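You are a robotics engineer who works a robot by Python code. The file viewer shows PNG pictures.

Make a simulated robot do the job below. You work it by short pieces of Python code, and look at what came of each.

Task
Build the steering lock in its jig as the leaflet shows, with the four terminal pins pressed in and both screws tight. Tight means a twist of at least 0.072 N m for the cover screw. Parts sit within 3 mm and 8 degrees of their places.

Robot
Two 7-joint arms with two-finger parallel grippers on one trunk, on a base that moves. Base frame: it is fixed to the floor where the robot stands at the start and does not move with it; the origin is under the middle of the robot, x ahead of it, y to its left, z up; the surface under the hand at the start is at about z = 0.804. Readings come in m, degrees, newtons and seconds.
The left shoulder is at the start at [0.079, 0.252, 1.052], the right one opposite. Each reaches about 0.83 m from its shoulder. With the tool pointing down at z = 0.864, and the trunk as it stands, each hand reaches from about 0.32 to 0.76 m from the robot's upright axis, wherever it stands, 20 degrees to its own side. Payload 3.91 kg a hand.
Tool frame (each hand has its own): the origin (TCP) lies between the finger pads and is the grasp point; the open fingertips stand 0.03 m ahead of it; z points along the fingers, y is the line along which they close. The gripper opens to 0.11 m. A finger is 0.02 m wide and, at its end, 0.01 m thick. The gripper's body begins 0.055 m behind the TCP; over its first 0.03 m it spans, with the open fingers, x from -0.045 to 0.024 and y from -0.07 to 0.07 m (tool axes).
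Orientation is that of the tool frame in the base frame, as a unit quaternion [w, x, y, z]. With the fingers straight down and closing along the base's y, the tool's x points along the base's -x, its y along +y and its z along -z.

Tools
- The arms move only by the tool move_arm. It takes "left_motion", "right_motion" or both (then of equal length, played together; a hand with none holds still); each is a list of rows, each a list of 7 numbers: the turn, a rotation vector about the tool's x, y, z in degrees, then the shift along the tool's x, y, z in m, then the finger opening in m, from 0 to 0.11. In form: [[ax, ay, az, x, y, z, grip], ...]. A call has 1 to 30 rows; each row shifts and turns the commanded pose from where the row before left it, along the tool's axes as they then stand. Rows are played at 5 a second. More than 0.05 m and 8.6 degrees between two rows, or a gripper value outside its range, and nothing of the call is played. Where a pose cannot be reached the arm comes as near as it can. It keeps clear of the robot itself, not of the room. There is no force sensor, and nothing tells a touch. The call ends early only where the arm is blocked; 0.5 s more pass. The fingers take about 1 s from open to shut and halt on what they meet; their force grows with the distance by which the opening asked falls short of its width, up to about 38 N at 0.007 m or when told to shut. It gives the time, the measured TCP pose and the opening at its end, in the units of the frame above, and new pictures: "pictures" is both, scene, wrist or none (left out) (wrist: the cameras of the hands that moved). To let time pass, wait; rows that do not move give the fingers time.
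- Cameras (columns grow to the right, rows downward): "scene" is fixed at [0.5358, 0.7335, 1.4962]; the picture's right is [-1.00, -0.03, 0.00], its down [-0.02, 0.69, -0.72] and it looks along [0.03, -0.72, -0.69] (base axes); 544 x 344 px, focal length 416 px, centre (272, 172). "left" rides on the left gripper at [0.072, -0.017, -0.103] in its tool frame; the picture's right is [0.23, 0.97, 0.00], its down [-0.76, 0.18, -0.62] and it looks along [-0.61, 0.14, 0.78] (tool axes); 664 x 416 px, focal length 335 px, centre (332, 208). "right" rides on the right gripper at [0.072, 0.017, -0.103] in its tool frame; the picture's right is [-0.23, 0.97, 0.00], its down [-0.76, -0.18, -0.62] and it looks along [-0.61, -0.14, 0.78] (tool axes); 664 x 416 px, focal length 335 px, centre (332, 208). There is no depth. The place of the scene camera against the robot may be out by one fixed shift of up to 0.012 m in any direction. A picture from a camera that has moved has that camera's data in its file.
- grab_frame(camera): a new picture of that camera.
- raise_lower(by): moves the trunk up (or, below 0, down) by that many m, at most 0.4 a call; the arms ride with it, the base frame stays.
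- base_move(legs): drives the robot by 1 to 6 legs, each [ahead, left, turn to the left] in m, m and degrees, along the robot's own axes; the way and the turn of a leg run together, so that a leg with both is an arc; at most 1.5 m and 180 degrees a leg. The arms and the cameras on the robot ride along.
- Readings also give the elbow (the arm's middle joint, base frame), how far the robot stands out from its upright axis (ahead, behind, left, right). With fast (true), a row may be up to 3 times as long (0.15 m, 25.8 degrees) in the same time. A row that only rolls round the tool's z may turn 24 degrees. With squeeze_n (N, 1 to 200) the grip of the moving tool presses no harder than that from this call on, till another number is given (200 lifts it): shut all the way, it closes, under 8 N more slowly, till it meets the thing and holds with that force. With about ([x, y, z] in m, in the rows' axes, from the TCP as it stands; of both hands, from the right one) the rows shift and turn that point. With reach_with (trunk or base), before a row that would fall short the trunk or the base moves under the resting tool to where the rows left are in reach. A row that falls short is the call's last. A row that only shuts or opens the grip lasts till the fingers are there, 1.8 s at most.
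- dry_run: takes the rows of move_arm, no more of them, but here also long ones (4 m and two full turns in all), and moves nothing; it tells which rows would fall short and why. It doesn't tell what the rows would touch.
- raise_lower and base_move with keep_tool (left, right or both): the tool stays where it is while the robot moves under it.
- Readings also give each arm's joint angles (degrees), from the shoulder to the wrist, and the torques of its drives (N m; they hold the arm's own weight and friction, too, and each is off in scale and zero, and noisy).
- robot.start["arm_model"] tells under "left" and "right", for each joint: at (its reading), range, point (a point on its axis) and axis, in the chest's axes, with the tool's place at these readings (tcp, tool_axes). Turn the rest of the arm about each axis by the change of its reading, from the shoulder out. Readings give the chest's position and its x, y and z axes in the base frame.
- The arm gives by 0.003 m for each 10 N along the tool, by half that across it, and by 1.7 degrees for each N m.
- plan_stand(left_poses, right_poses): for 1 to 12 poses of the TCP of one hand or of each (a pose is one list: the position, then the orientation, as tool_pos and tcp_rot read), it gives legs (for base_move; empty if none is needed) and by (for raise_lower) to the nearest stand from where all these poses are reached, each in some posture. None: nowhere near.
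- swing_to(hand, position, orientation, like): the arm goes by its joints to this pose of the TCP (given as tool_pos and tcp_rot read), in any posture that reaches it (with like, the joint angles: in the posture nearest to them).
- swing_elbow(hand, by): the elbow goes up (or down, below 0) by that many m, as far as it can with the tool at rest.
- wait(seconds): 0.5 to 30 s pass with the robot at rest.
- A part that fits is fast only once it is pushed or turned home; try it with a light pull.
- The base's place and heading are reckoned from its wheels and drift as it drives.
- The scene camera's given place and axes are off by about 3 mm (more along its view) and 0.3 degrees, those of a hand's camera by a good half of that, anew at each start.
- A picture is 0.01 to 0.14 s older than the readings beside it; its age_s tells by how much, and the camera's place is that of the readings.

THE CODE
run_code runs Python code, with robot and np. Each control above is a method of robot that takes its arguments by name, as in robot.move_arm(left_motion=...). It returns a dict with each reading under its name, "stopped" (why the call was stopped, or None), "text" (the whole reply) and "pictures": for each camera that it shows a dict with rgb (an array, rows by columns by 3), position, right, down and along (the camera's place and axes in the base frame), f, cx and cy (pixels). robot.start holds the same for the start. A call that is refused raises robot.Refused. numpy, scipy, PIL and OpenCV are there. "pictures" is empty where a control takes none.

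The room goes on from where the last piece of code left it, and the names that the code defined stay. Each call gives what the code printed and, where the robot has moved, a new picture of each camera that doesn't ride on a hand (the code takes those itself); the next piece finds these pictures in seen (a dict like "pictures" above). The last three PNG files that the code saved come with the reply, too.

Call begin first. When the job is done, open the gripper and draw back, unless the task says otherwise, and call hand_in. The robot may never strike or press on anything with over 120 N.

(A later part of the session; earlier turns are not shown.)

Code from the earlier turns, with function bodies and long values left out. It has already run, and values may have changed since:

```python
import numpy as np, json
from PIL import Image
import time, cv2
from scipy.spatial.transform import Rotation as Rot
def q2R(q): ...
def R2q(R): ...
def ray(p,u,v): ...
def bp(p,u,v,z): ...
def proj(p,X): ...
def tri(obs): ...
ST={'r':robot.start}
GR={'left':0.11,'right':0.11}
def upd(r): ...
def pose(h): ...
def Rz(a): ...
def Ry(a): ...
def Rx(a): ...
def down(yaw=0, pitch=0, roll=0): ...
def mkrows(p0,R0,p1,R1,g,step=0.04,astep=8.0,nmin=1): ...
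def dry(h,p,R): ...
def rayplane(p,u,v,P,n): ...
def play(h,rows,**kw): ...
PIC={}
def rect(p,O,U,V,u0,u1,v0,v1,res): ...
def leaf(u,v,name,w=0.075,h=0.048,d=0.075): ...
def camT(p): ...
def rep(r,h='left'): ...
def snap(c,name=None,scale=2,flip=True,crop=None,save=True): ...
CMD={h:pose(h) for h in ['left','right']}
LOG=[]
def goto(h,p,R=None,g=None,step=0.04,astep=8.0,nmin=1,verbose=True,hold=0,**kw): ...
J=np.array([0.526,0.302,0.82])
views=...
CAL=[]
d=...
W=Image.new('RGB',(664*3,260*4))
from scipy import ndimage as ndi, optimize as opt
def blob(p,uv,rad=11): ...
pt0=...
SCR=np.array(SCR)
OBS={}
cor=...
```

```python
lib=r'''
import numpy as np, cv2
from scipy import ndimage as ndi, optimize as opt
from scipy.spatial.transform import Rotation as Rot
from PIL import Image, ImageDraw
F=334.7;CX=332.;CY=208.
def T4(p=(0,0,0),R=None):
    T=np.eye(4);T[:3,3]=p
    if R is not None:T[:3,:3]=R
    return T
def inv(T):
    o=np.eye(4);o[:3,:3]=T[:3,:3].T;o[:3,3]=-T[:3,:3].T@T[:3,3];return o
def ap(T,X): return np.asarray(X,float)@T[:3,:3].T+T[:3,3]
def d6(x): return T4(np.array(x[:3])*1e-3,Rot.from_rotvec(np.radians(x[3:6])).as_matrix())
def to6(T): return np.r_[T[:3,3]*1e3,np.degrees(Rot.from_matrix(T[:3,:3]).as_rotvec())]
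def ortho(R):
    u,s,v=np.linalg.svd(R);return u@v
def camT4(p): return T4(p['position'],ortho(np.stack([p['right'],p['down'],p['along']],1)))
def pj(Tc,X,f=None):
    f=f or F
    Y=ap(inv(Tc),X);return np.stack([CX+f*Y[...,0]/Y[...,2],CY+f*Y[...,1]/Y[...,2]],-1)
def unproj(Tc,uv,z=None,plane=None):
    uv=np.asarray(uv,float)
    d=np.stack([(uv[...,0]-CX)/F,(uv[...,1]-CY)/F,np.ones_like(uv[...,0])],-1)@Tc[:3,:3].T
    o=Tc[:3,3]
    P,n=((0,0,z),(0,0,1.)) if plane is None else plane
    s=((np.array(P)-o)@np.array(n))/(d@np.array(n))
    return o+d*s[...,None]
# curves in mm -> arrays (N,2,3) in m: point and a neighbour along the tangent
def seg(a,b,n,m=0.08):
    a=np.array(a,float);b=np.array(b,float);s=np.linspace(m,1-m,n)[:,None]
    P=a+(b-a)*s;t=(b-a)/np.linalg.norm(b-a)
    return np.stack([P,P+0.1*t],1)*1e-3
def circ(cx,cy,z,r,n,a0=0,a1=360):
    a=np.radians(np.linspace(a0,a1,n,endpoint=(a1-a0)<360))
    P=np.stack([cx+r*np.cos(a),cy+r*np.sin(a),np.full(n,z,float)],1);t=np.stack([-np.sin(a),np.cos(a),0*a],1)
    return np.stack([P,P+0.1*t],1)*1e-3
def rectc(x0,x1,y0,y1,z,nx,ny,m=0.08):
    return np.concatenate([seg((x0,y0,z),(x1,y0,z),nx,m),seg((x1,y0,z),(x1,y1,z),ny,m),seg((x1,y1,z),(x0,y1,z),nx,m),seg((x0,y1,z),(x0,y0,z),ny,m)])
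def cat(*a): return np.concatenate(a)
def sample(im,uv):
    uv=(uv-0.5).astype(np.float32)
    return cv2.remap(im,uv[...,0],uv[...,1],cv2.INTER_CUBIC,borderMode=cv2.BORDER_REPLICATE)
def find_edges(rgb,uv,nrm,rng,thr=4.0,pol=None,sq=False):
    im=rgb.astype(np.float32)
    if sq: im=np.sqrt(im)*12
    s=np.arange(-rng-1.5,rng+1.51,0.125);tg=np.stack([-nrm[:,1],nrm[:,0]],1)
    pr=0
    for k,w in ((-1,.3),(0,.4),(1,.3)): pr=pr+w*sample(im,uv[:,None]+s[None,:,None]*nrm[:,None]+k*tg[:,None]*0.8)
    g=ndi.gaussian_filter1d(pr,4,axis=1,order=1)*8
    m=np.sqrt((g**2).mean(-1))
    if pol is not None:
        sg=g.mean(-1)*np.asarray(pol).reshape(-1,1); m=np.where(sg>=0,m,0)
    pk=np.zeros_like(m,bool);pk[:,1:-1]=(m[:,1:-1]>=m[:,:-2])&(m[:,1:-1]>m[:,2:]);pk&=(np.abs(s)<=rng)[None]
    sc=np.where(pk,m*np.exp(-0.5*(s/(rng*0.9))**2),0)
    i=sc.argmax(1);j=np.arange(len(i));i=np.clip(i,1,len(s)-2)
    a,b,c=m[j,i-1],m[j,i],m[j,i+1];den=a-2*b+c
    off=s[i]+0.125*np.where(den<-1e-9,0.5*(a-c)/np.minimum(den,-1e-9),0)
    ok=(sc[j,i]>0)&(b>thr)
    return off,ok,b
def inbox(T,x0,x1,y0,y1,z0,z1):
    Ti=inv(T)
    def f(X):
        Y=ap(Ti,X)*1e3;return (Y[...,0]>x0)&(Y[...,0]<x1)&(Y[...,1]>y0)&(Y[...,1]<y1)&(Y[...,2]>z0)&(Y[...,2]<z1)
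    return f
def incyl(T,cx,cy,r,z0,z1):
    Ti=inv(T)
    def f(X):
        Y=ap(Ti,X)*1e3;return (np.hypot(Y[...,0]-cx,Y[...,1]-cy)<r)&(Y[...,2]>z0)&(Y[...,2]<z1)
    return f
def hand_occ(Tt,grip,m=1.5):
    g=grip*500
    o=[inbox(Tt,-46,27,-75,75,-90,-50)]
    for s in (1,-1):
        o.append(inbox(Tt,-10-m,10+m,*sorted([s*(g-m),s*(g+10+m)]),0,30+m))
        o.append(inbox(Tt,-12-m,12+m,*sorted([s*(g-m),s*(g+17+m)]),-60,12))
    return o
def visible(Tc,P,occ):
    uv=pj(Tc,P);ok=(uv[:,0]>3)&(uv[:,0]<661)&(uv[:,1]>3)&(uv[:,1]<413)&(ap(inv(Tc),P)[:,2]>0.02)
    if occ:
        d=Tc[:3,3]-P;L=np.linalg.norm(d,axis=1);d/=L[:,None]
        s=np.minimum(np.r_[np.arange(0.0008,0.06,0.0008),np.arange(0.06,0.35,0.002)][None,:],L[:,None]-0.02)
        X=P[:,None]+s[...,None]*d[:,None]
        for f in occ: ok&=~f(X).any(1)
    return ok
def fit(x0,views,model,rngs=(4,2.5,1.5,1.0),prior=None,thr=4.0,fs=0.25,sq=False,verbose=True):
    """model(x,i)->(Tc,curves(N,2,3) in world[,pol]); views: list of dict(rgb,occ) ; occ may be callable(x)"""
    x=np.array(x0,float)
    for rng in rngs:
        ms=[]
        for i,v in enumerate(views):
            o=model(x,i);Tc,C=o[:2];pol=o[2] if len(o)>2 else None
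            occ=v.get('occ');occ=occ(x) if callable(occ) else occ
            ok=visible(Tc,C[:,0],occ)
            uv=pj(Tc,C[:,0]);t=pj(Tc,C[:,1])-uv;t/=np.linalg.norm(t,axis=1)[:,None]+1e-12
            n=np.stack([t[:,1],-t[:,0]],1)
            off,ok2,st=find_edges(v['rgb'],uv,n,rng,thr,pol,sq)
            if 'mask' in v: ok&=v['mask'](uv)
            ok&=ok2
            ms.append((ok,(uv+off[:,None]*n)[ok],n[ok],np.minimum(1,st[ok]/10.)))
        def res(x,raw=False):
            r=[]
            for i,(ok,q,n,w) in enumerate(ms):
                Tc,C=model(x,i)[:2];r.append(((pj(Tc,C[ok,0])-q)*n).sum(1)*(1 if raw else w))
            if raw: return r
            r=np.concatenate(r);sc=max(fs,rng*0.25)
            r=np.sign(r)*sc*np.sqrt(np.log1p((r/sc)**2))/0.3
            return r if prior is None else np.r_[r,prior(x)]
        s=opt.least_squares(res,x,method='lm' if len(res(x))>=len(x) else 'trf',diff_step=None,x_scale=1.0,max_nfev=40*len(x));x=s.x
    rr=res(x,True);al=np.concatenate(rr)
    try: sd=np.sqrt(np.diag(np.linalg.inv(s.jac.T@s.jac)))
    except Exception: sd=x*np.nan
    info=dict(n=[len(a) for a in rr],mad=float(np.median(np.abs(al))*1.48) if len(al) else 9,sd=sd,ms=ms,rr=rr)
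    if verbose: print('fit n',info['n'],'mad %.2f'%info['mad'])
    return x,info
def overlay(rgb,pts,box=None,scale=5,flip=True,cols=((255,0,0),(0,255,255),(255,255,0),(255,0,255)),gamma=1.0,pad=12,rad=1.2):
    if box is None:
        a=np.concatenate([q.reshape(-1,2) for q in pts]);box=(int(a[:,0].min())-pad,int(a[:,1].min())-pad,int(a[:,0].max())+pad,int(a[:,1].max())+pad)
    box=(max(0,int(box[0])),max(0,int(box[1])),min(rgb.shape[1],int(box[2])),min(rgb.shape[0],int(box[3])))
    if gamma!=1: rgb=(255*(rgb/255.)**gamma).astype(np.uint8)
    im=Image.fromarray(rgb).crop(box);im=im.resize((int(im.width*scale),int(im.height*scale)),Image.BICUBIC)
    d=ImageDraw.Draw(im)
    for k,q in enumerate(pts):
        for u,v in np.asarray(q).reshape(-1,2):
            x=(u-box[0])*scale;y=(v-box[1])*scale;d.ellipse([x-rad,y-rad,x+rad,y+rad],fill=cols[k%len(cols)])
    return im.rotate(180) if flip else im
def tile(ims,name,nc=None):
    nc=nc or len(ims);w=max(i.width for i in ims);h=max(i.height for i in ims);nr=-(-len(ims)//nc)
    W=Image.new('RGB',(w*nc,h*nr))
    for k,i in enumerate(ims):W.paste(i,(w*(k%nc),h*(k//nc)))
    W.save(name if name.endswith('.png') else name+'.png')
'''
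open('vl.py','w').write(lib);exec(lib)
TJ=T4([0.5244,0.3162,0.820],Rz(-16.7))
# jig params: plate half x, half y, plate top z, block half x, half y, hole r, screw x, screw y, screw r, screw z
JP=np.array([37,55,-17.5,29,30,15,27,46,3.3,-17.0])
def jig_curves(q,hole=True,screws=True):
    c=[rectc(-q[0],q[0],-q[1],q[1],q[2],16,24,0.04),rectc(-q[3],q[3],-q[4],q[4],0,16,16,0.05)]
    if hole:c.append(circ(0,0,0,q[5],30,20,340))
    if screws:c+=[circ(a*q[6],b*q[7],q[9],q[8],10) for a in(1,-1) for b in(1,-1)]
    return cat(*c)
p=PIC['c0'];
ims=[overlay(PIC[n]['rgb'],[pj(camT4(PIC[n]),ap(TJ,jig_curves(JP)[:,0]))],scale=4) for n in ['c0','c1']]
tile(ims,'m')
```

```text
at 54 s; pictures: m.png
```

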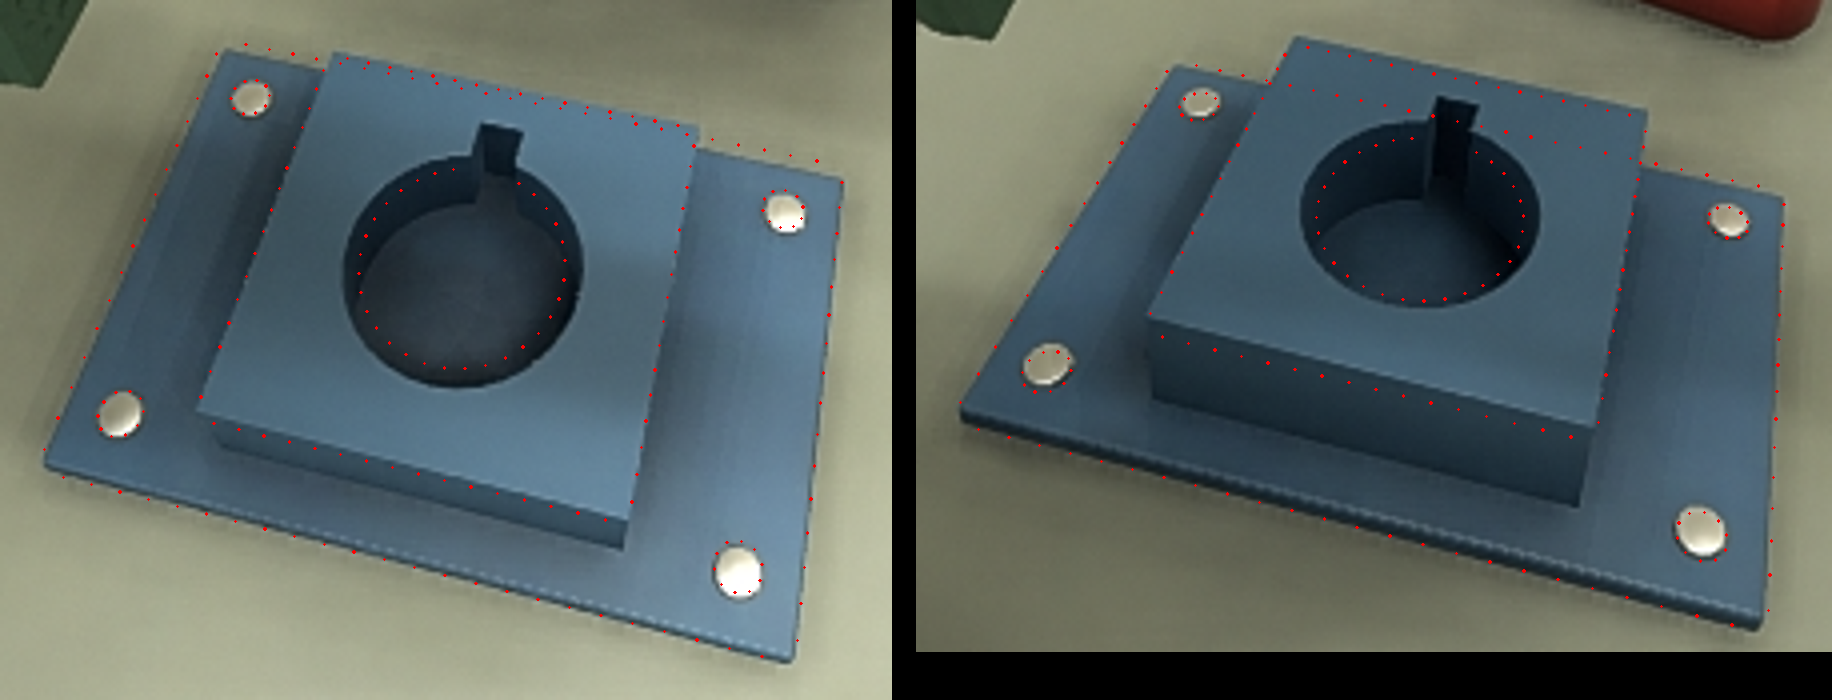

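```python
def nominal(h):
    s=1 if h=='left' else -1
    p=robot.start
    return None
# nominal camera in tool from the readings
hs=[to6(inv(T4(PIC[n]['tp'],PIC[n]['tR']))@camT4(PIC[n])) for n in CAL]
HE0=d6(np.mean(hs,0));print(np.mean(hs,0),np.std(hs,0));print(HE0)
def jig_curves(q,cam,hole=True,screws=True):
    # cam: camera position in the jig frame (mm)
    c=[]
    for ax,s in((0,1),(0,-1),(1,1),(1,-1)):
        z=q[10] if cam[ax]*s>[37,55][ax] else q[2]
        if ax==0:c.append(seg((s*q[0],-q[1],z),(s*q[0],q[1],z),24,0.04))
        else:c.append(seg((-q[0],s*q[1],z),(q[0],s*q[1],z),16,0.05))
    c.append(rectc(-q[3],q[3],-q[4],q[4],0,16,16,0.05))
    if hole:c.append(circ(0,0,0,q[5],30,20,340))
    if screws:c+=[circ(a*q[6],b*q[7],q[9],q[8],10) for a in(1,-1) for b in(1,-1)]
    return cat(*c)
TJ0=T4([0.5244,0.3162,0.8225],Rz(-16.7))
JP0=np.array([36,54.5,-20,29,30,16.9,27,46,3.3,-19.5,-23.])
NV=len(CAL)
cmdT=[T4(*PIC[n]['cmd']) for n in CAL]
camj=[ap(inv(TJ0),PIC[n]['position'])*1e3 for n in CAL]
def jocc(TJ,q): return [inbox(TJ,-q[3]-0.7,q[3]+0.7,-q[4]-0.7,q[4]+0.7,-25,-0.5)]
def jocc2(TJ,q): return [inbox(TJ,-q[3]+0.1,q[3]-0.1,-q[4]+0.1,q[4]-0.1,-25,-0.1)]
# stage 1: each view alone, from the screws' blobs
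dev=[]
for i,n in enumerate(CAL):
    Tc0=camT4(PIC[n])
    def m1(x,k): return T4(TJ0[:3,3])@d6(x)@T4(-TJ0[:3,3])@Tc0,ap(TJ0,jig_curves(JP0,camj[i]))
    x,inf=fit(np.zeros(6),[dict(rgb=PIC[n]['rgb'],occ=jocc2(TJ0,JP0)+hand_occ(cmdT[i],0.11))],m1,rngs=(6,4,3),prior=lambda x:x/np.r_[2,2,2,.3,.3,.3]*2)
    dev.append(m1(x,0)[0]);print(n,x)
```

```text
[  72.1598  -17.4564 -103.6174  -32.5405  -25.8029   73.7746] [0.8246 0.9129 0.7136 0.0937 0.0764 0.0749]
[[ 0.227  -0.7614 -0.6072  0.0722]
 [ 0.9739  0.1773  0.1418 -0.0175]
 [-0.0003 -0.6236  0.7818 -0.1036]
 [ 0.      0.      0.      1.    ]]
fit n [199] mad 0.68
c0 [ 0.332   0.3976  0.2271 -0.4278 -0.5587  0.2516]
fit n [197] mad 0.79
c1 [-1.0839  0.3528  0.9605 -0.2789  0.0835  0.0636]
fit n [214] mad 0.69
c2 [ 1.4836  0.202  -1.7994 -0.3836 -0.6492  0.2972]
fit n [189] mad 0.40
c3 [ 1.0184  0.7811  0.9114 -0.6287 -0.2378  0.0586]
fit n [199] mad 0.67
c4 [ 0.8201  0.4519 -0.5875  0.4675 -0.7963  0.5627]
fit n [196] mad 0.51
c5 [-0.2157  2.9947 -0.7567 -0.3482 -0.4407  0.2093]
fit n [213] mad 0.51
c6 [-1.7448  4.4289 -0.3351 -0.5744 -0.5299  0.2081]
fit n [192] mad 0.74
c7 [ 0.1358 -1.5637 -0.7377 -0.0532 -0.6755  0.3687]
fit n [172] mad 0.47
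c8 [-1.8684 -4.4747 -0.197   0.0371 -0.7536  0.4542]
fit n [170] mad 0.47
c9 [-4.1125 -2.3084  0.2765  0.082  -0.6043  0.5196]
fit n [173] mad 0.45
c10 [-0.5619 -0.8329  1.353   0.4919 -0.5224  0.5535]
fit n [191] mad 0.55
c11 [ 0.4768  1.0183 -0.8559 -0.3119 -0.4749  0.263 ]
at 54 s; pictures: none, as the robot has not moved
```

```python
def mA(x,i):
    q=JP0+x[:11]
    return T4(TJ0[:3,3])@d6(x[11+6*i:17+6*i])@T4(-TJ0[:3,3])@dev[i],ap(TJ0,jig_curves(q,camj[i]))
# extra: x[-12:-6] world correction of the commanded frame, x[-6:] hand-eye correction
def toolerr(x,i):
    Tc=mA(x,i)[0]
    E=T4(TJ0[:3,3])@d6(x[-12:-6])@T4(-TJ0[:3,3])
    return to6(inv(E@cmdT[i])@Tc@inv(d6(x[-6:])@HE0))
def prA(x):
    return np.concatenate([toolerr(x,i)/np.r_[.4,.4,.4,.12,.12,.12] for i in range(NV)]+[x[-6:]/np.r_[2,2,2,.3,.3,.3],x[-12:-6]/np.r_[5,5,5,.5,.5,.5]])
vs=[dict(rgb=PIC[n]['rgb'],occ=jocc2(TJ0,JP0)+hand_occ(cmdT[i],0.11)) for i,n in enumerate(CAL)]
t0=time.time()
xA,inf=fit(np.zeros(11+6*NV+12),vs,mA,rngs=(2.5,1.5,1.0),prior=prA)
print(time.time()-t0)
print('dims',JP0+xA[:11]);print(inf['sd'][:11])
print('E',xA[-12:-6],inf['sd'][-12:-6]);print('HE',xA[-6:],inf['sd'][-6:])
for i in range(NV):print(toolerr(xA,i),inf['sd'][11+6*i:17+6*i])
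ims=[overlay(PIC[CAL[i]]['rgb'],[pj(mA(xA,i)[0],mA(xA,i)[1][:,0])],scale=4) for i in [0,6]]
tile(ims,'m')
```

```text
fit n [183, 191, 198, 181, 182, 180, 196, 176, 158, 154, 157, 187] mad 0.12
91.13834929466248
dims [ 35.9544  54.9383 -18.6209  27.9091  29.8666  17.3884  26.9703  45.9159   3.0926 -17.0792 -20.804 ]
[0.1581 0.2402 0.1127 0.1235 0.1303 0.0765 0.1188 0.2007 0.0176 0.0932 0.1269]
E [-2.6542  1.7252  1.2366  0.0351  0.1893  0.0893] [0.196  0.1975 0.5784 0.0638 0.0675 0.1571]
HE [-2.704   0.6058  0.0648 -0.1456 -0.2182 -0.2296] [0.3731 0.2075 0.9652 0.0654 0.0667 0.1568]
[-0.3243  0.0834 -0.3157 -0.0293  0.0101 -0.0925] [0.3364 0.0434 0.8232 0.065  0.0806 0.035 ]
[ 0.3602  0.7166 -0.5329  0.0373  0.0998 -0.0437] [0.5905 0.0548 0.6637 0.0572 0.0727 0.044 ]
[ 0.1957  0.4314  1.1458 -0.0087  0.0576  0.0774] [0.1274 0.0997 0.8733 0.0706 0.0851 0.034 ]
[ 0.07    0.143   0.1831  0.0116 -0.1325  0.0827] [0.4207 0.2974 0.7488 0.0603 0.0833 0.0384]
[-0.6756 -0.1299 -0.5503  0.0107 -0.2612 -0.194 ] [0.2544 0.241  0.7997 0.0686 0.0777 0.0346]
[ 0.0079 -0.2554 -0.548   0.1626  0.0128 -0.0202] [0.2847 0.2404 0.7833 0.0642 0.0853 0.0363]
[ 0.4464 -0.1415  0.1114 -0.1151  0.0315  0.0083] [0.1309 0.3705 0.7796 0.0693 0.0857 0.037 ]
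[-0.134   0.3206  0.0723 -0.0449  0.0013  0.1747] [0.2706 0.1495 0.7787 0.0648 0.0757 0.0349]
[-0.1041 -0.1692 -0.4004 -0.0489 -0.0222  0.2457] [0.1109 0.2665 0.7858 0.0755 0.0787 0.0394]
[ 0.0528  0.0524  0.6398 -0.0527  0.034  -0.0687] [0.0452 0.2824 0.8667 0.0891 0.0928 0.048 ]
[ 0.1068 -0.7198  0.7895  0.1314  0.1148 -0.067 ] [0.3547 0.3979 0.8646 0.0693 0.075  0.047 ]
[-0.1084 -0.3054 -0.5975 -0.0772  0.0191 -0.1394] [0.3282 0.0478 1.1292 0.0738 0.0857 0.0451]
at 54 s; pictures: m.png
```

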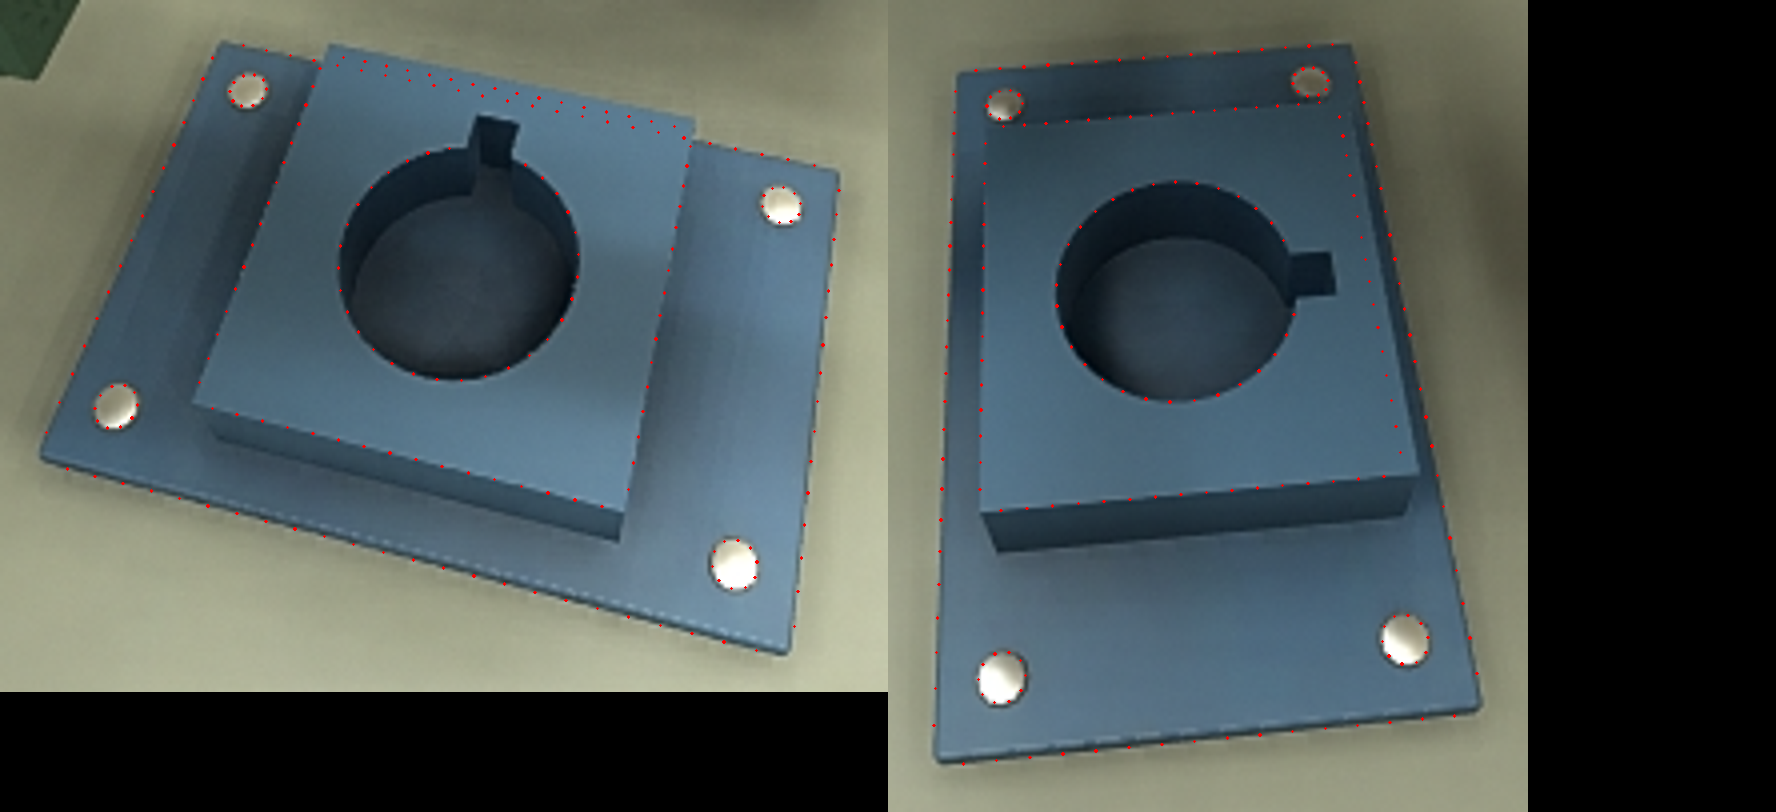

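```python
def jig_curves(q,cam,hole=True,screws=True):
    c=[]
    for ax,s in((0,1),(0,-1),(1,1),(1,-1)):
        z=q[10] if cam[ax]*s>[36,55][ax] else q[2]
        if ax==0:c.append(seg((s*q[0],-q[1],z),(s*q[0],q[1],z),30,0.04))
        else:c.append(seg((-q[0],s*q[1],z),(q[0],s*q[1],z),20,0.05))
    c.append(rectc(-q[3],q[11],-q[4],q[4],0,20,20,0.05))
    if hole:c.append(circ(0,0,0,q[5],30,20,340))
    if screws:c+=[circ(a*q[6],b*q[7],q[9],q[8],12) for a in(1,-1) for b in(1,-1)]
    return cat(*c)
def jocc2(TJ,q): return [inbox(TJ,-q[3]+0.1,q[11]-0.1,-q[4]+0.1,q[4]-0.1,-25,-0.1)]
JP=np.r_[JP0+xA[:11],30.3]
cams=[mA(xA,i)[0] for i in range(NV)]
def about(c,x): return T4(c)@d6(x)@T4(-np.array(c))
for it in range(3):
    vs=[dict(rgb=PIC[n]['rgb'],occ=jocc2(TJ0,JP)+hand_occ(cmdT[i],0.11)) for i,n in enumerate(CAL)]
    CC=[ap(TJ0,jig_curves(JP,camj[i])) for i in range(NV)]
    dq,inf=fit(np.zeros(12),vs,lambda x,i:(cams[i],ap(TJ0,jig_curves(JP+x,camj[i]))),rngs=(2,1.0),prior=lambda x:x/3,verbose=False)
    JP=JP+dq;JP[6]=27;JP[7]=46
    for i in range(NV):
        C=ap(TJ0,jig_curves(JP,camj[i]))
        x,inf=fit(np.zeros(6),[vs[i]],lambda x,k:(about(TJ0[:3,3],x)@cams[i],C),rngs=(1.5,1.0),verbose=False)
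        cams[i]=about(TJ0[:3,3],x)@cams[i]
    print(JP,inf['mad'])
def rs(x):
    E=about(TJ0[:3,3],x[:6])
    return np.concatenate([to6(inv(E@cmdT[i])@cams[i]@inv(d6(x[6:])@HE0))/np.r_[.4,.4,.4,.12,.12,.12] for i in range(NV)]+[x[6:]/np.r_[2,2,2,.3,.3,.3],x[:6]/np.r_[5,5,5,.5,.5,.5]])
s=opt.least_squares(rs,np.zeros(12));print(s.x,np.sqrt(np.diag(np.linalg.inv(s.jac.T@s.jac))))
print((rs(s.x)[:6*NV].reshape(-1,6)*np.r_[.4,.4,.4,.12,.12,.12]))
HE={'left':d6(s.x[6:])@HE0};E0=about(TJ0[:3,3],s.x[:6])
print(HE['left'])
# world from readings
d=np.array([to6(about(TJ0[:3,3],np.zeros(6))@T4(-TJ0[:3,3])@(E0@T4(l[1],l[2]))@inv(T4(l[3],l[4]))@T4(TJ0[:3,3])) for l in LOG]);print(d.mean(0),d.std(0))
ims=[]
for n,g in(('c0',0.11),('j1',0.0)):
    pts=[]
    for sg in(1,-1):
        pts+=[seg((-10,sg*g*500,30),(10,sg*g*500,30),9,0)[:,0],seg((10,sg*g*500,30),(10,sg*g*500,0),9,0)[:,0],seg((10,sg*g*500,30),(10,sg*(g*500+10),30),6,0)[:,0]]
    uv=pj(HE['left'],np.concatenate(pts))
    if g>0: ims+=[overlay(PIC[n]['rgb'],[uv[:24]],scale=7,pad=22,gamma=0.6),overlay(PIC[n]['rgb'],[uv[24:]],scale=7,pad=22,gamma=0.6)]
    else: ims+=[overlay(PIC[n]['rgb'],[uv],scale=7,pad=22,gamma=0.6)]
tile(ims,'m')
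```

```text
Traceback (most recent call last):
  File "code17", line 14, in <module>
    cams=[mA(xA,i)[0] for i in range(NV)]
          ~~^^^^^^
  File "code16", line 4, in mA
    return T4(TJ0[:3,3])@d6(x[11+6*i:17+6*i])@T4(-TJ0[:3,3])@dev[i],ap(TJ0,jig_curves(q,camj[i]))
                                                                           ~~~~~~~~~~^^^^^^^^^^^
  File "code17", line 8, in jig_curves
    c.append(rectc(-q[3],q[11],-q[4],q[4],0,20,20,0.05))
                         ~^^^^
IndexError: index 11 is out of bounds for axis 0 with size 11
at 54 s; pictures: none, as the robot has not moved
```

```python
def about(c,x): return T4(c)@d6(x)@T4(-np.array(c))
cams=[about(TJ0[:3,3],xA[11+6*i:17+6*i])@dev[i] for i in range(NV)]
for it in range(3):
    vs=[dict(rgb=PIC[n]['rgb'],occ=jocc2(TJ0,JP)+hand_occ(cmdT[i],0.11)) for i,n in enumerate(CAL)]
    dq,inf=fit(np.zeros(12),vs,lambda x,i:(cams[i],ap(TJ0,jig_curves(JP+x,camj[i]))),rngs=(2,1.0),prior=lambda x:x/3,verbose=False)
    JP=JP+dq;JP[6]=27;JP[7]=46
    for i in range(NV):
        C=ap(TJ0,jig_curves(JP,camj[i]))
        x,inf=fit(np.zeros(6),[vs[i]],lambda x,k:(about(TJ0[:3,3],x)@cams[i],C),rngs=(1.5,1.0),verbose=False)
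        cams[i]=about(TJ0[:3,3],x)@cams[i]
    print(JP,inf['mad'])
def rs(x):
    E=about(TJ0[:3,3],x[:6])
    return np.concatenate([to6(inv(E@cmdT[i])@cams[i]@inv(d6(x[6:])@HE0))/np.r_[.4,.4,.4,.12,.12,.12] for i in range(NV)]+[x[6:]/np.r_[2,2,2,.3,.3,.3],x[:6]/np.r_[5,5,5,.5,.5,.5]])
s=opt.least_squares(rs,np.zeros(12));print(s.x,np.sqrt(np.diag(np.linalg.inv(s.jac.T@s.jac))))
print((rs(s.x)[:6*NV].reshape(-1,6)*np.r_[.4,.4,.4,.12,.12,.12]))
HE={'left':d6(s.x[6:])@HE0};E0=about(TJ0[:3,3],s.x[:6])
print(HE['left'])
d=np.array([np.r_[(ap(E0,l[1])-l[3])*1e3,np.degrees(Rot.from_matrix(E0[:3,:3]@l[2]@l[4].T).as_rotvec())] for l in LOG]);print(d.mean(0),d.std(0))
ims=[]
for n,g in(('c0',0.11),('j1',0.0)):
    pts=[]
    for sg in(1,-1):
        pts+=[seg((-10,sg*g*500,30),(10,sg*g*500,30),9,0)[:,0],seg((10,sg*g*500,30),(10,sg*g*500,0),9,0)[:,0],seg((10,sg*g*500,30),(10,sg*(g*500+10),30),6,0)[:,0]]
    uv=pj(HE['left'],np.concatenate(pts))
    if g>0: ims+=[overlay(PIC[n]['rgb'],[uv[:24]],scale=7,pad=22,gamma=0.6),overlay(PIC[n]['rgb'],[uv[24:]],scale=7,pad=22,gamma=0.6)]
    else: ims+=[overlay(PIC[n]['rgb'],[uv],scale=7,pad=22,gamma=0.6)]
tile(ims,'m')
```

```text
[ 35.9477  54.928  -18.6092  27.9061  29.8679  17.3885  27.      46.       3.0999 -17.0707 -20.8602  29.8878] 0.10902311579262246
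[ 35.9531  54.9406 -18.6089  27.9082  29.8741  17.3914  27.      46.       3.1002 -17.0641 -20.8614  29.8989] 0.1084935524244273
[ 35.9587  54.9504 -18.6068  27.9106  29.8802  17.3945  27.      46.       3.1007 -17.0622 -20.8607  29.9075] 0.10583431092903638
[-2.6341  1.7227  1.2779  0.0592  0.2064 -0.0256 -2.6395  0.574  -0.0149 -0.1459 -0.2427 -0.3502] [0.1932 0.1906 0.5534 0.0509 0.051  0.1348 0.1763 0.1764 0.5526 0.0514 0.0513 0.1348]
[[-0.492   0.0569 -0.3161 -0.0476  0.1131 -0.1176]
 [ 0.4012  0.9046 -0.6929  0.1423  0.1031 -0.0195]
 [ 0.2223  0.5456  1.1708  0.0584  0.04    0.1222]
 [ 0.2367  0.2019  0.2259  0.0396 -0.2422  0.0711]
 [-0.5602 -0.0835 -0.5908  0.0319 -0.3359 -0.1988]
 [-0.0323 -0.1613 -0.5504  0.2217  0.0444 -0.0055]
 [ 0.4169 -0.2338  0.1809 -0.1809  0.0502 -0.001 ]
 [-0.132   0.3012  0.022  -0.0774  0.0117  0.1815]
 [-0.0113 -0.2068 -0.2748 -0.0916 -0.1029  0.2884]
 [-0.007   0.191   0.6697 -0.0085  0.078  -0.1063]
 [ 0.0501 -0.7587  0.8284  0.1026  0.1464 -0.0626]
 [-0.1981 -0.7315 -0.6714 -0.2139  0.0555 -0.2078]]
[[ 0.233  -0.7576 -0.6097  0.0698]
 [ 0.9725  0.1804  0.1475 -0.0176]
 [-0.0018 -0.6272  0.7788 -0.1033]
 [ 0.      0.      0.      1.    ]]
[-2.1918  0.2933  1.2691  0.0368 -0.0129 -0.0038] [0.8739 0.7283 0.8598 0.1389 0.1511 0.1515]
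at 54 s; pictures: m.png
```

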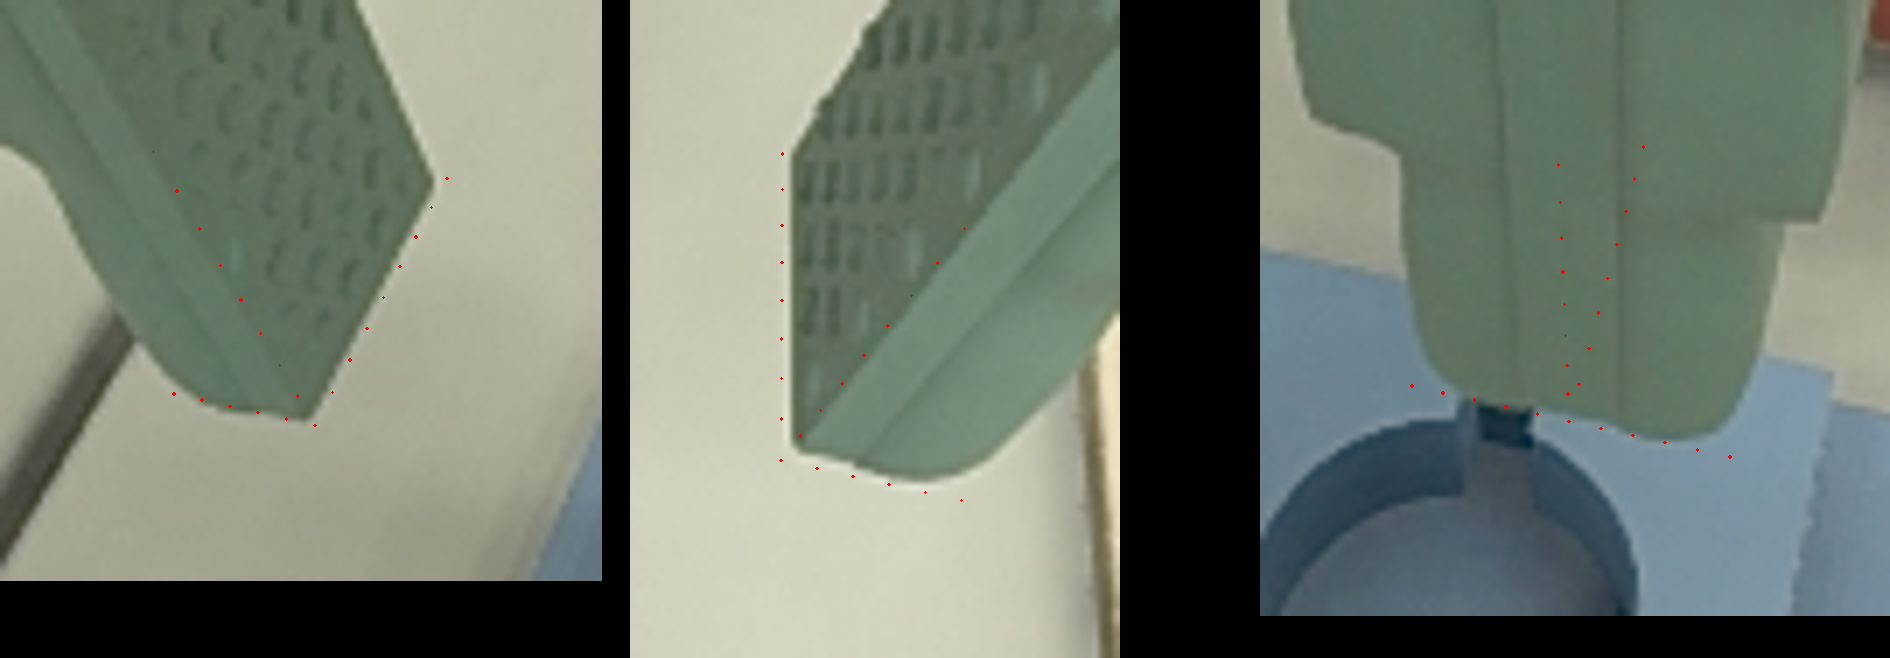

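```python
SH=T4(np.array([2.19,-0.29,-1.27])*1e-3)
TJ=SH@TJ0
Tn=SH@E0@T4(*CMD['left']);CMD['left']=(Tn[:3,3],Tn[:3,:3])
for i,n in enumerate(CAL): PIC[n]['Tc']=SH@cams[i]
def padc(x,g):
    c=[]
    for sg in(1,-1):
        y=sg*(g*500+x[5])
        c+=[seg((-x[1],y,x[0]),(x[1],y,x[0]),14,0.1),seg((-x[1],y,x[0]),(-x[1],y,-10),14,0.05),seg((x[1],y,x[0]),(x[1],y+sg*3,x[0]),4,0.2),seg((x[1],y,x[0]),(x[1],y,-10),14,0.1)]
    return ap(d6([x[2],x[3],0,0,0,x[4]]),cat(*c))
vs=[dict(rgb=PIC[n]['rgb']) for n in ['c0','c2','c3','c4','c11','j0']]
x,inf=fit([29,10,0,0,0,0],vs,lambda x,i:(HE['left'],padc(x,0.1099)),rngs=(2.5,1.5,1),prior=lambda x:(x-[29,10,0,0,0,0])/np.r_[2,1,1,1,.5,.1]);print(x,inf['sd'])
def snap(c,name=None,scale=2,flip=True,crop=None,save=False):
    r=robot.grab_frame(camera=c);p=dict(r['pictures'][c])
    if c!='scene':
        p['tp'],p['tR']=pose(c);p['hand']=c;p['grip']=ST['r'][c+'_grip_width'];p['Tt']=T4(*CMD[c])
        p['Tc']=p['Tt']@HE[c] if c in HE else camT4(p)
    name=name or c
    PIC[name]=p
    if save:
        im=Image.fromarray(p['rgb'])
        if crop: im=im.crop(crop)
        if flip and c!='scene': im=im.rotate(180)
        im.resize((int(im.width*scale),int(im.height*scale)),Image.LANCZOS).save(name+'.png')
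    return p
YAW=-16.7
goto('left',[0.47,0.16,0.96],down(YAW))
goto('left',[0.47,0.15,0.89],down(YAW),hold=1);snap('left','s0',save=True,crop=(60,0,604,250),scale=3)
goto('left',[0.44,0.06,0.89],down(YAW),hold=1);snap('left','s1',save=True,crop=(60,0,604,250),scale=3)
goto('left',[0.42,-0.02,0.89],down(YAW),hold=1);snap('left','s2',save=True,crop=(60,0,604,250),scale=3)
```

```text
fit n [92, 91, 81, 84, 80, 88] mad 0.16
[28.6278  9.6402  0.7297 -0.2345 -0.335   0.0127] [0.2379 0.0223 0.1246 0.0329 0.0179 0.0985]
left at [0.47   0.1609 0.9616] err mm [0.  0.9 1.6] rot err [-0.1   0.13 -0.21] grip 0.1098 t 55.4
left at [0.4695 0.1498 0.8902] err mm [-0.5 -0.2  0.2] rot err [ 0.    0.   -0.21] grip 0.1098 t 56.5
left at [0.4379 0.0618 0.8899] err mm [-2.1  1.8 -0.1] rot err [-0.1   0.13 -0.21] grip 0.1098 t 57.7
left at [ 0.4197 -0.0192  0.8907] err mm [-0.3  0.8  0.7] rot err [-0.11  0.02 -0.21] grip 0.1098 t 58.9
at 59 s; pictures: scene, s0.png, s1.png, s2.png
```

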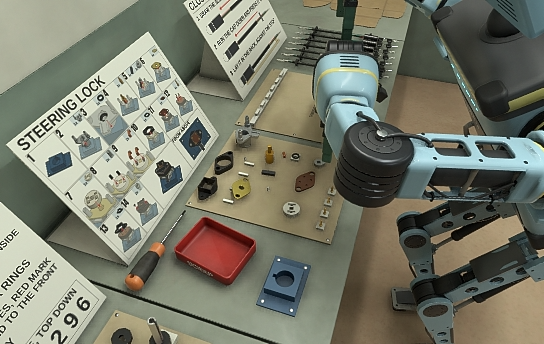

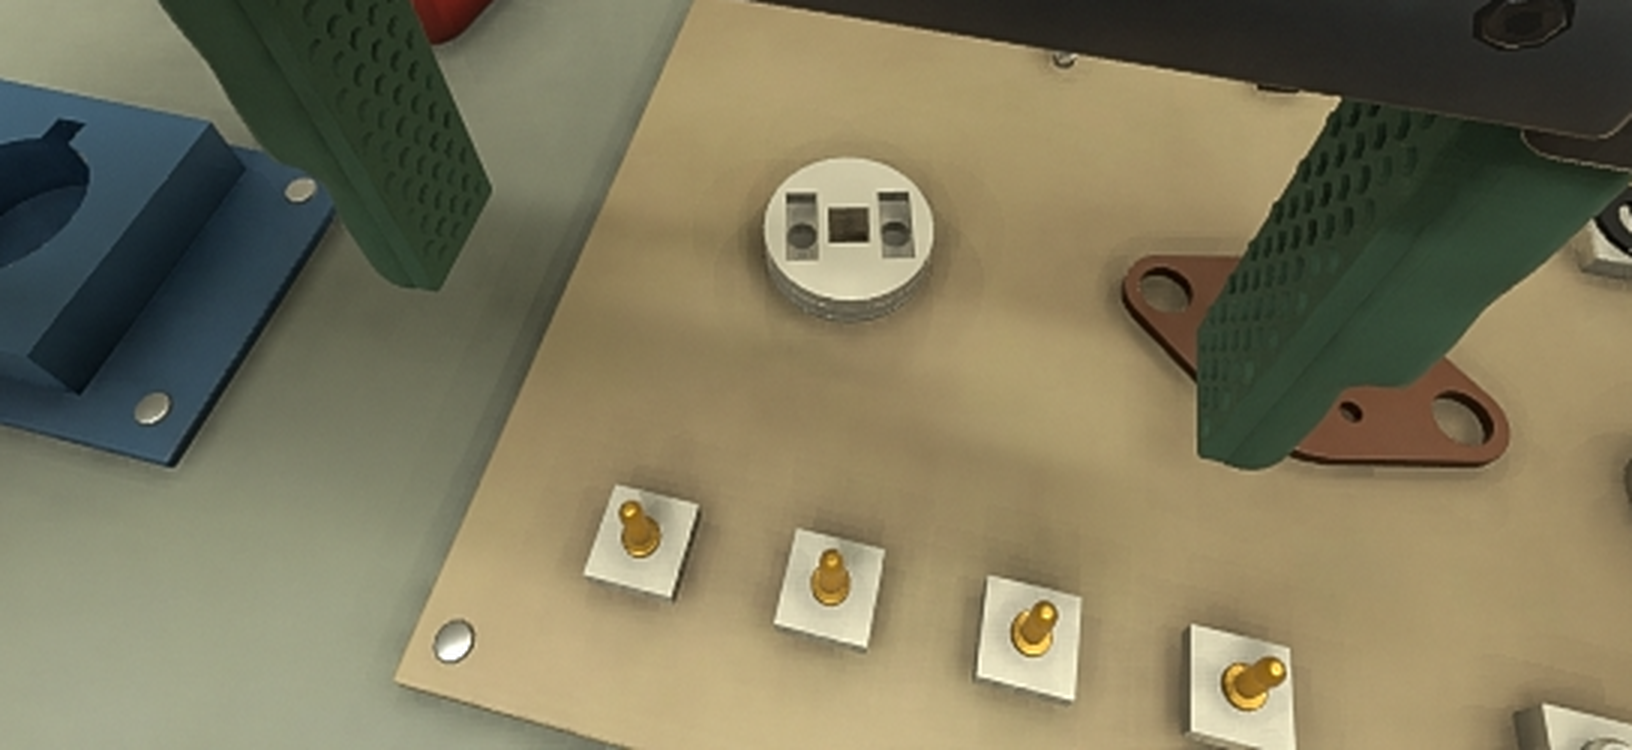

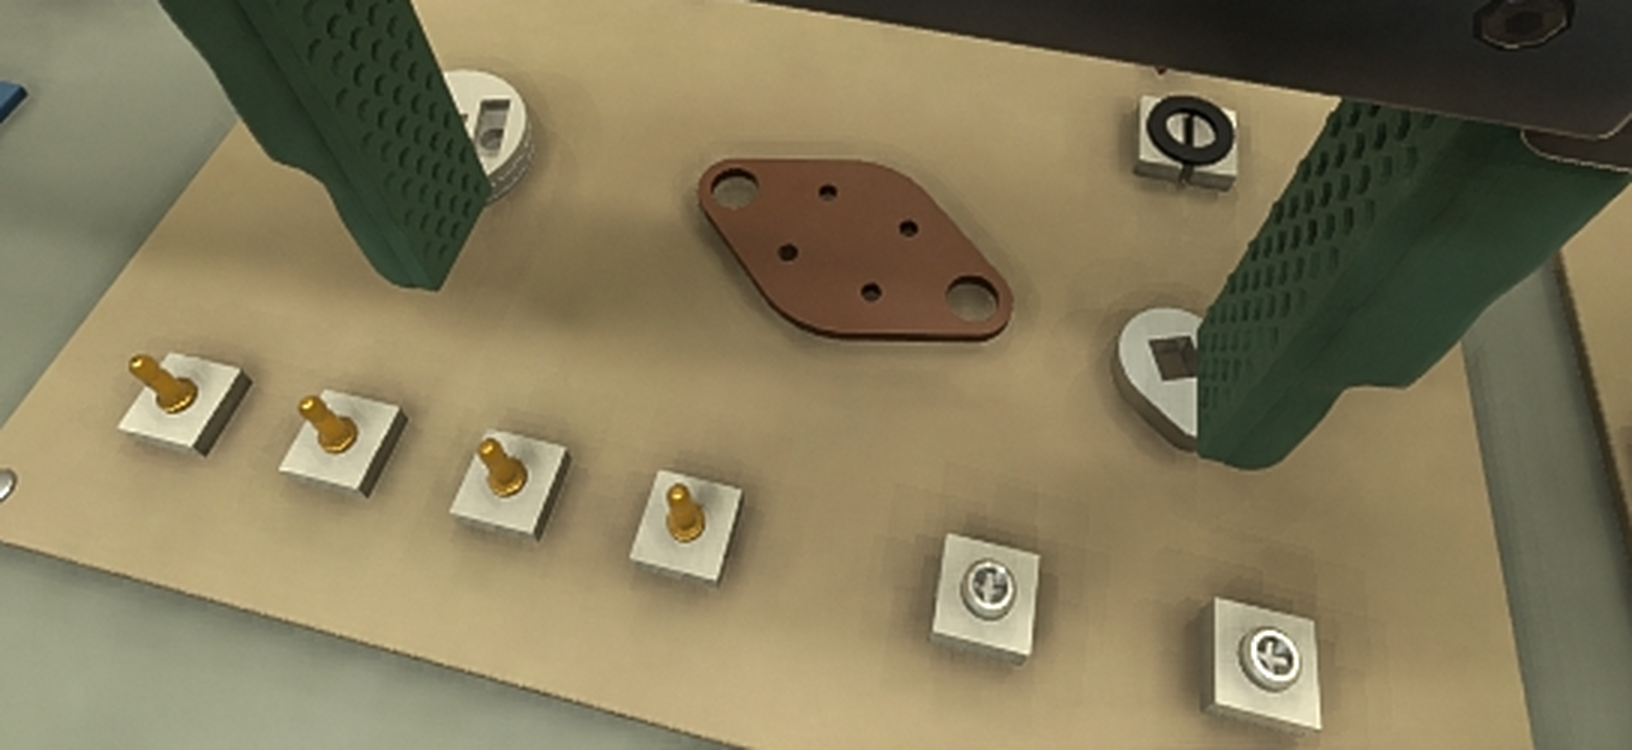

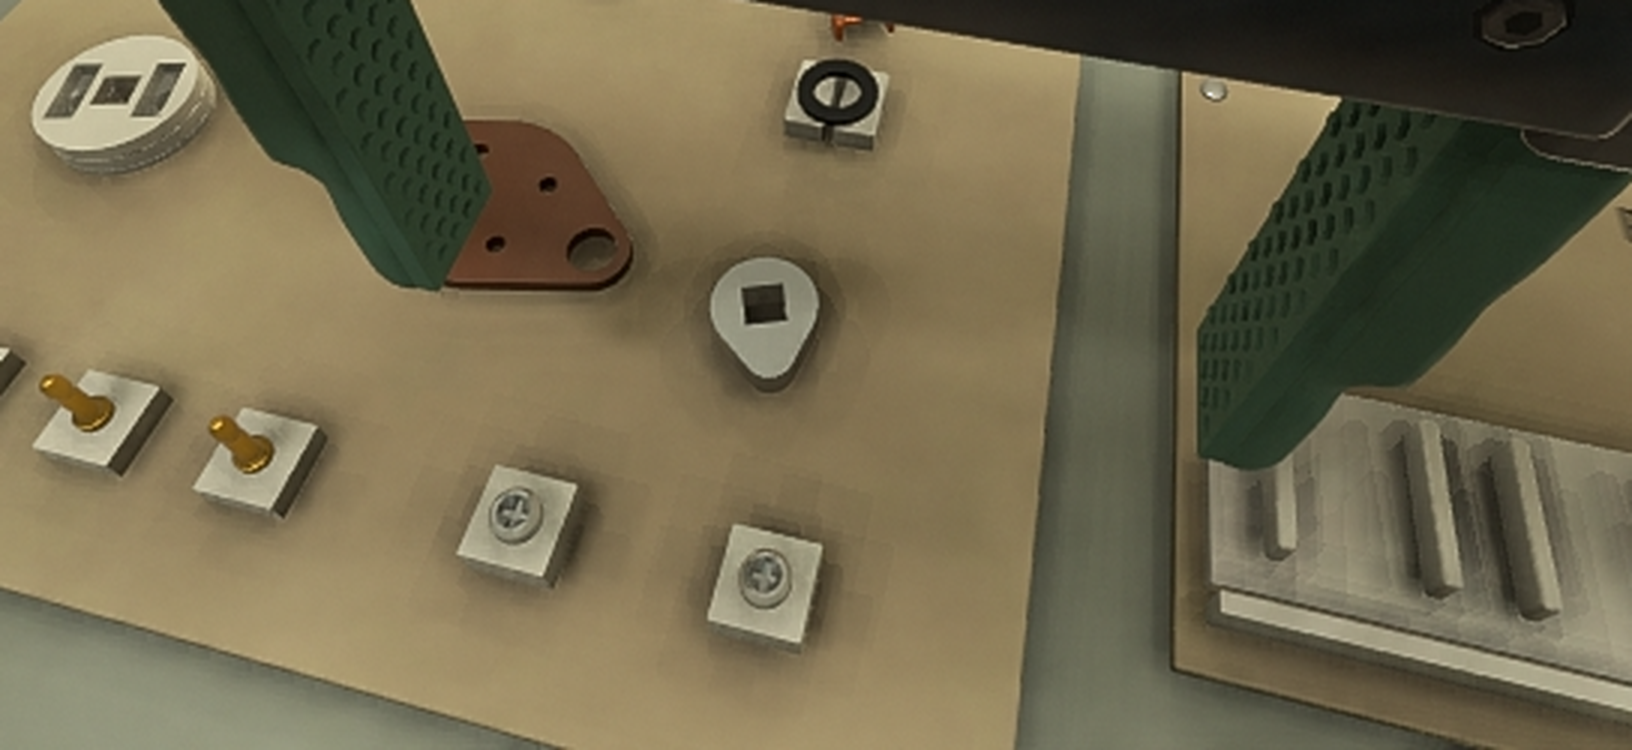

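```python
goto('left',[0.53,-0.05,0.90],down(YAW),hold=1);snap('left','s3',save=True,crop=(60,0,604,250),scale=3)
goto('left',[0.53,-0.05,0.94],down(YAW))
goto('left',[0.615,-0.075,0.94],down(YAW),hold=1);snap('left','s4',save=True,crop=(60,0,604,250),scale=3)
goto('left',[0.60,0.04,0.94],down(YAW))
goto('left',[0.60,0.04,0.89],down(YAW),hold=1);snap('left','s5',save=True,crop=(60,0,604,250),scale=3)
```

```text
left at [ 0.5306 -0.0497  0.9007] err mm [0.6 0.3 0.7] rot err [-0.1   0.13 -0.21] grip 0.1098 t 60.1
left at [ 0.5286 -0.0515  0.9396] err mm [-1.4 -1.5 -0.4] rot err [-0.11  0.02 -0.21] grip 0.1098 t 60.7
left at [ 0.6004 -0.0731  0.9407] err mm [-14.6   1.9   0.7] rot err [-0.08  0.24 -0.21] grip 0.1098 t 61.7
!!! OFF TARGET
t: 61.7
left_tool_pos: [0.6004, -0.0731, 0.9407]
left_tcp_rot: [-0.002, 0.147, 0.989, -0.001]
left_grip_width: 0.1098
left_joint angles: [130.7, -12.1, -87.8, 40.7, 94.8, -96.2, 36.3]
left_joint torques: [20.57, 2.67, 4.94, 0.99, 0.04, -0.03, 0.02]
left_elbow: [0.3954, 0.1525, 1.0971]
left hand out of reach, approached as far as the arm can: row 3 (row 3: the arm would meet the robot's body; short by 0.013 m and 0.0 degrees)
right_tool_pos: [0.4121, -0.1268, 1.1232]
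right_tcp_rot: [0.0, 0.001, 1.0, -0.001]
right_grip_width: 0.11
right_joint angles: [144.3, 30.2, -68.7, 103.8, -61.9, 114.8, -96
Traceback (most recent call last):
  File "code20", line 4, in <module>
    goto('left',[0.615,-0.075,0.94],down(YAW),hold=1);snap('left','s4',save=True,crop=(60,0,604,250),scale=3)
    ~~~~^^^^^^^^^^^^^^^^^^^^^^^^^^^^^^^^^^^^^^^^^^^^^
  File "code12", line 18, in goto
    print('!!! OFF TARGET');print(r['text'][:600]);CMD[h]=(p1,R1);raise RuntimeError('off target')
                                                                  ^^^^^^^^^^^^^^^^^^^^^^^^^^^^^^^^
RuntimeError: off target
at 62 s; pictures: scene, s3.png
```

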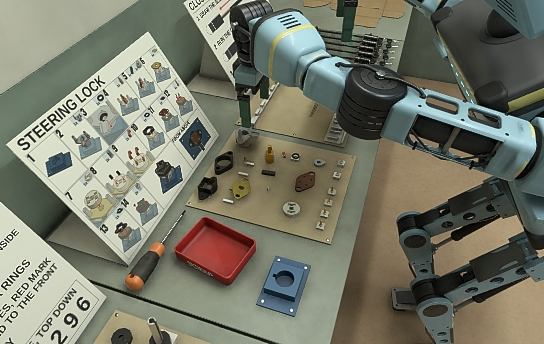

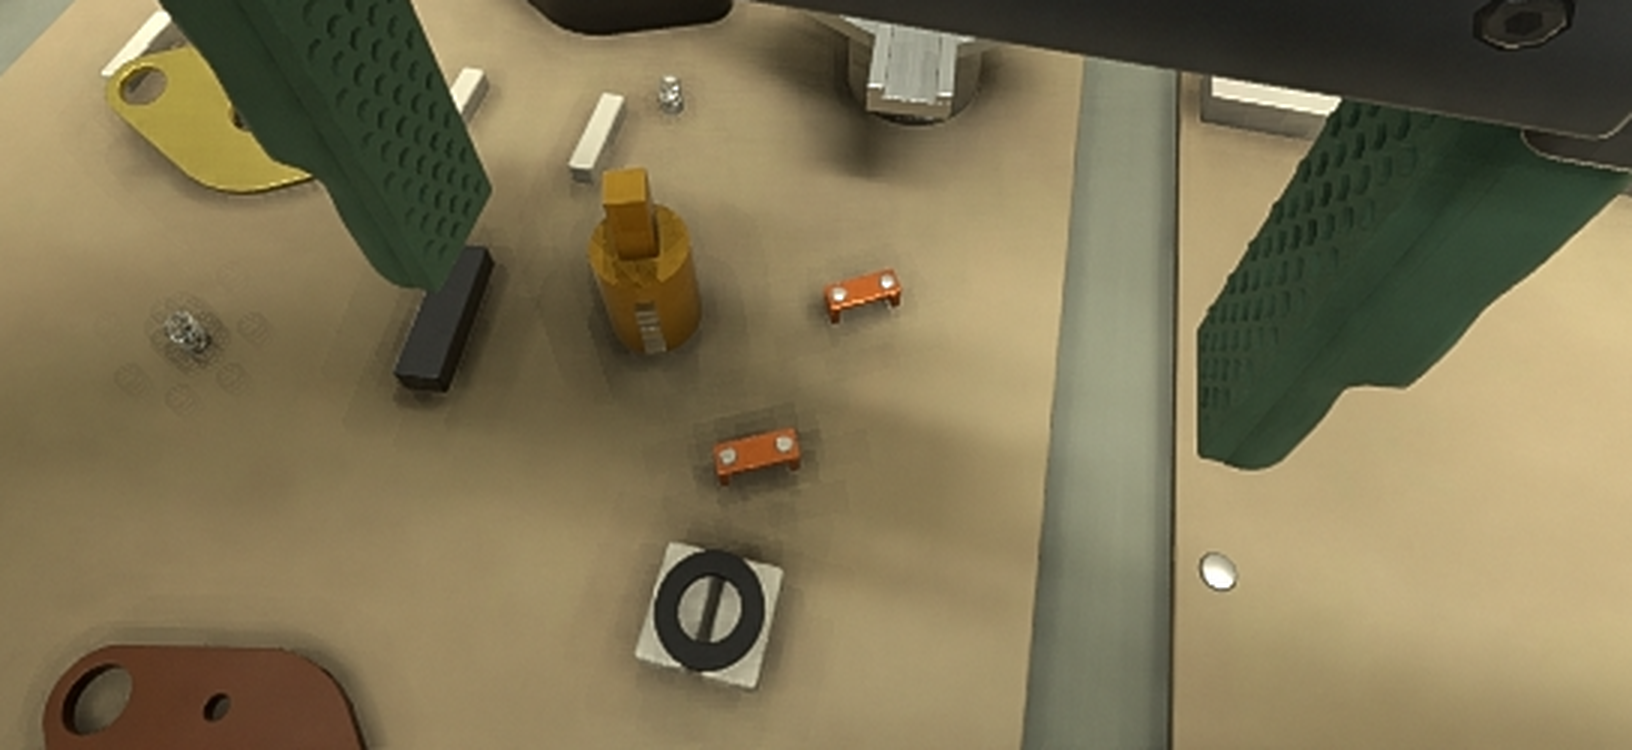

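```python
snap('left','s4',save=True,crop=(60,0,604,250),scale=3)
def PQ(p,R): return [float(a) for a in p]+R2q(R)
for ps in ([PQ([0.64,-0.085,0.86],down(YAW)),PQ([0.64,-0.085,0.95],down(YAW)),PQ([0.526,0.316,0.88],down(YAW))],[PQ([0.64,-0.085,0.86],down(YAW)),PQ([0.64,-0.085,0.95],down(YAW)),PQ([0.526,0.316,0.88],down(YAW)),PQ([0.79,0.27,0.84],down(YAW+90)),PQ([0.79,0.27,0.95],down(YAW+90))]):
    print(robot.plan_stand(left_poses=ps)['text'])
goto('left',[0.60,0.04,0.94],down(YAW))
goto('left',[0.61,0.04,0.89],down(YAW),hold=1);snap('left','s5',save=True,crop=(60,0,604,250),scale=3)
goto('left',[0.66,0.05,0.90],down(YAW,10),hold=1);snap('left','s6',save=True,crop=(60,0,604,250),scale=3)
```

```text
legs: [[0.15, -0.075, 0.0]]
by: 0.0
legs: [[0.225, 0.0, 0.0]]
by: 0.1
left at [0.6002 0.0405 0.9401] err mm [0.2 0.5 0.1] rot err [-0.03 -0.23  0.15] grip 0.1098 t 62.7
left at [0.6108 0.042  0.8886] err mm [ 0.8  2.  -1.4] rot err [ 0.1  -0.13  0.15] grip 0.1098 t 63.5
left at [0.6608 0.0527 0.8988] err mm [ 0.8  2.7 -1.2] rot err [ 0.15 -0.22  0.1 ] grip 0.1098 t 64.4
at 64 s; pictures: scene, s4.png, s5.png, s6.png
```

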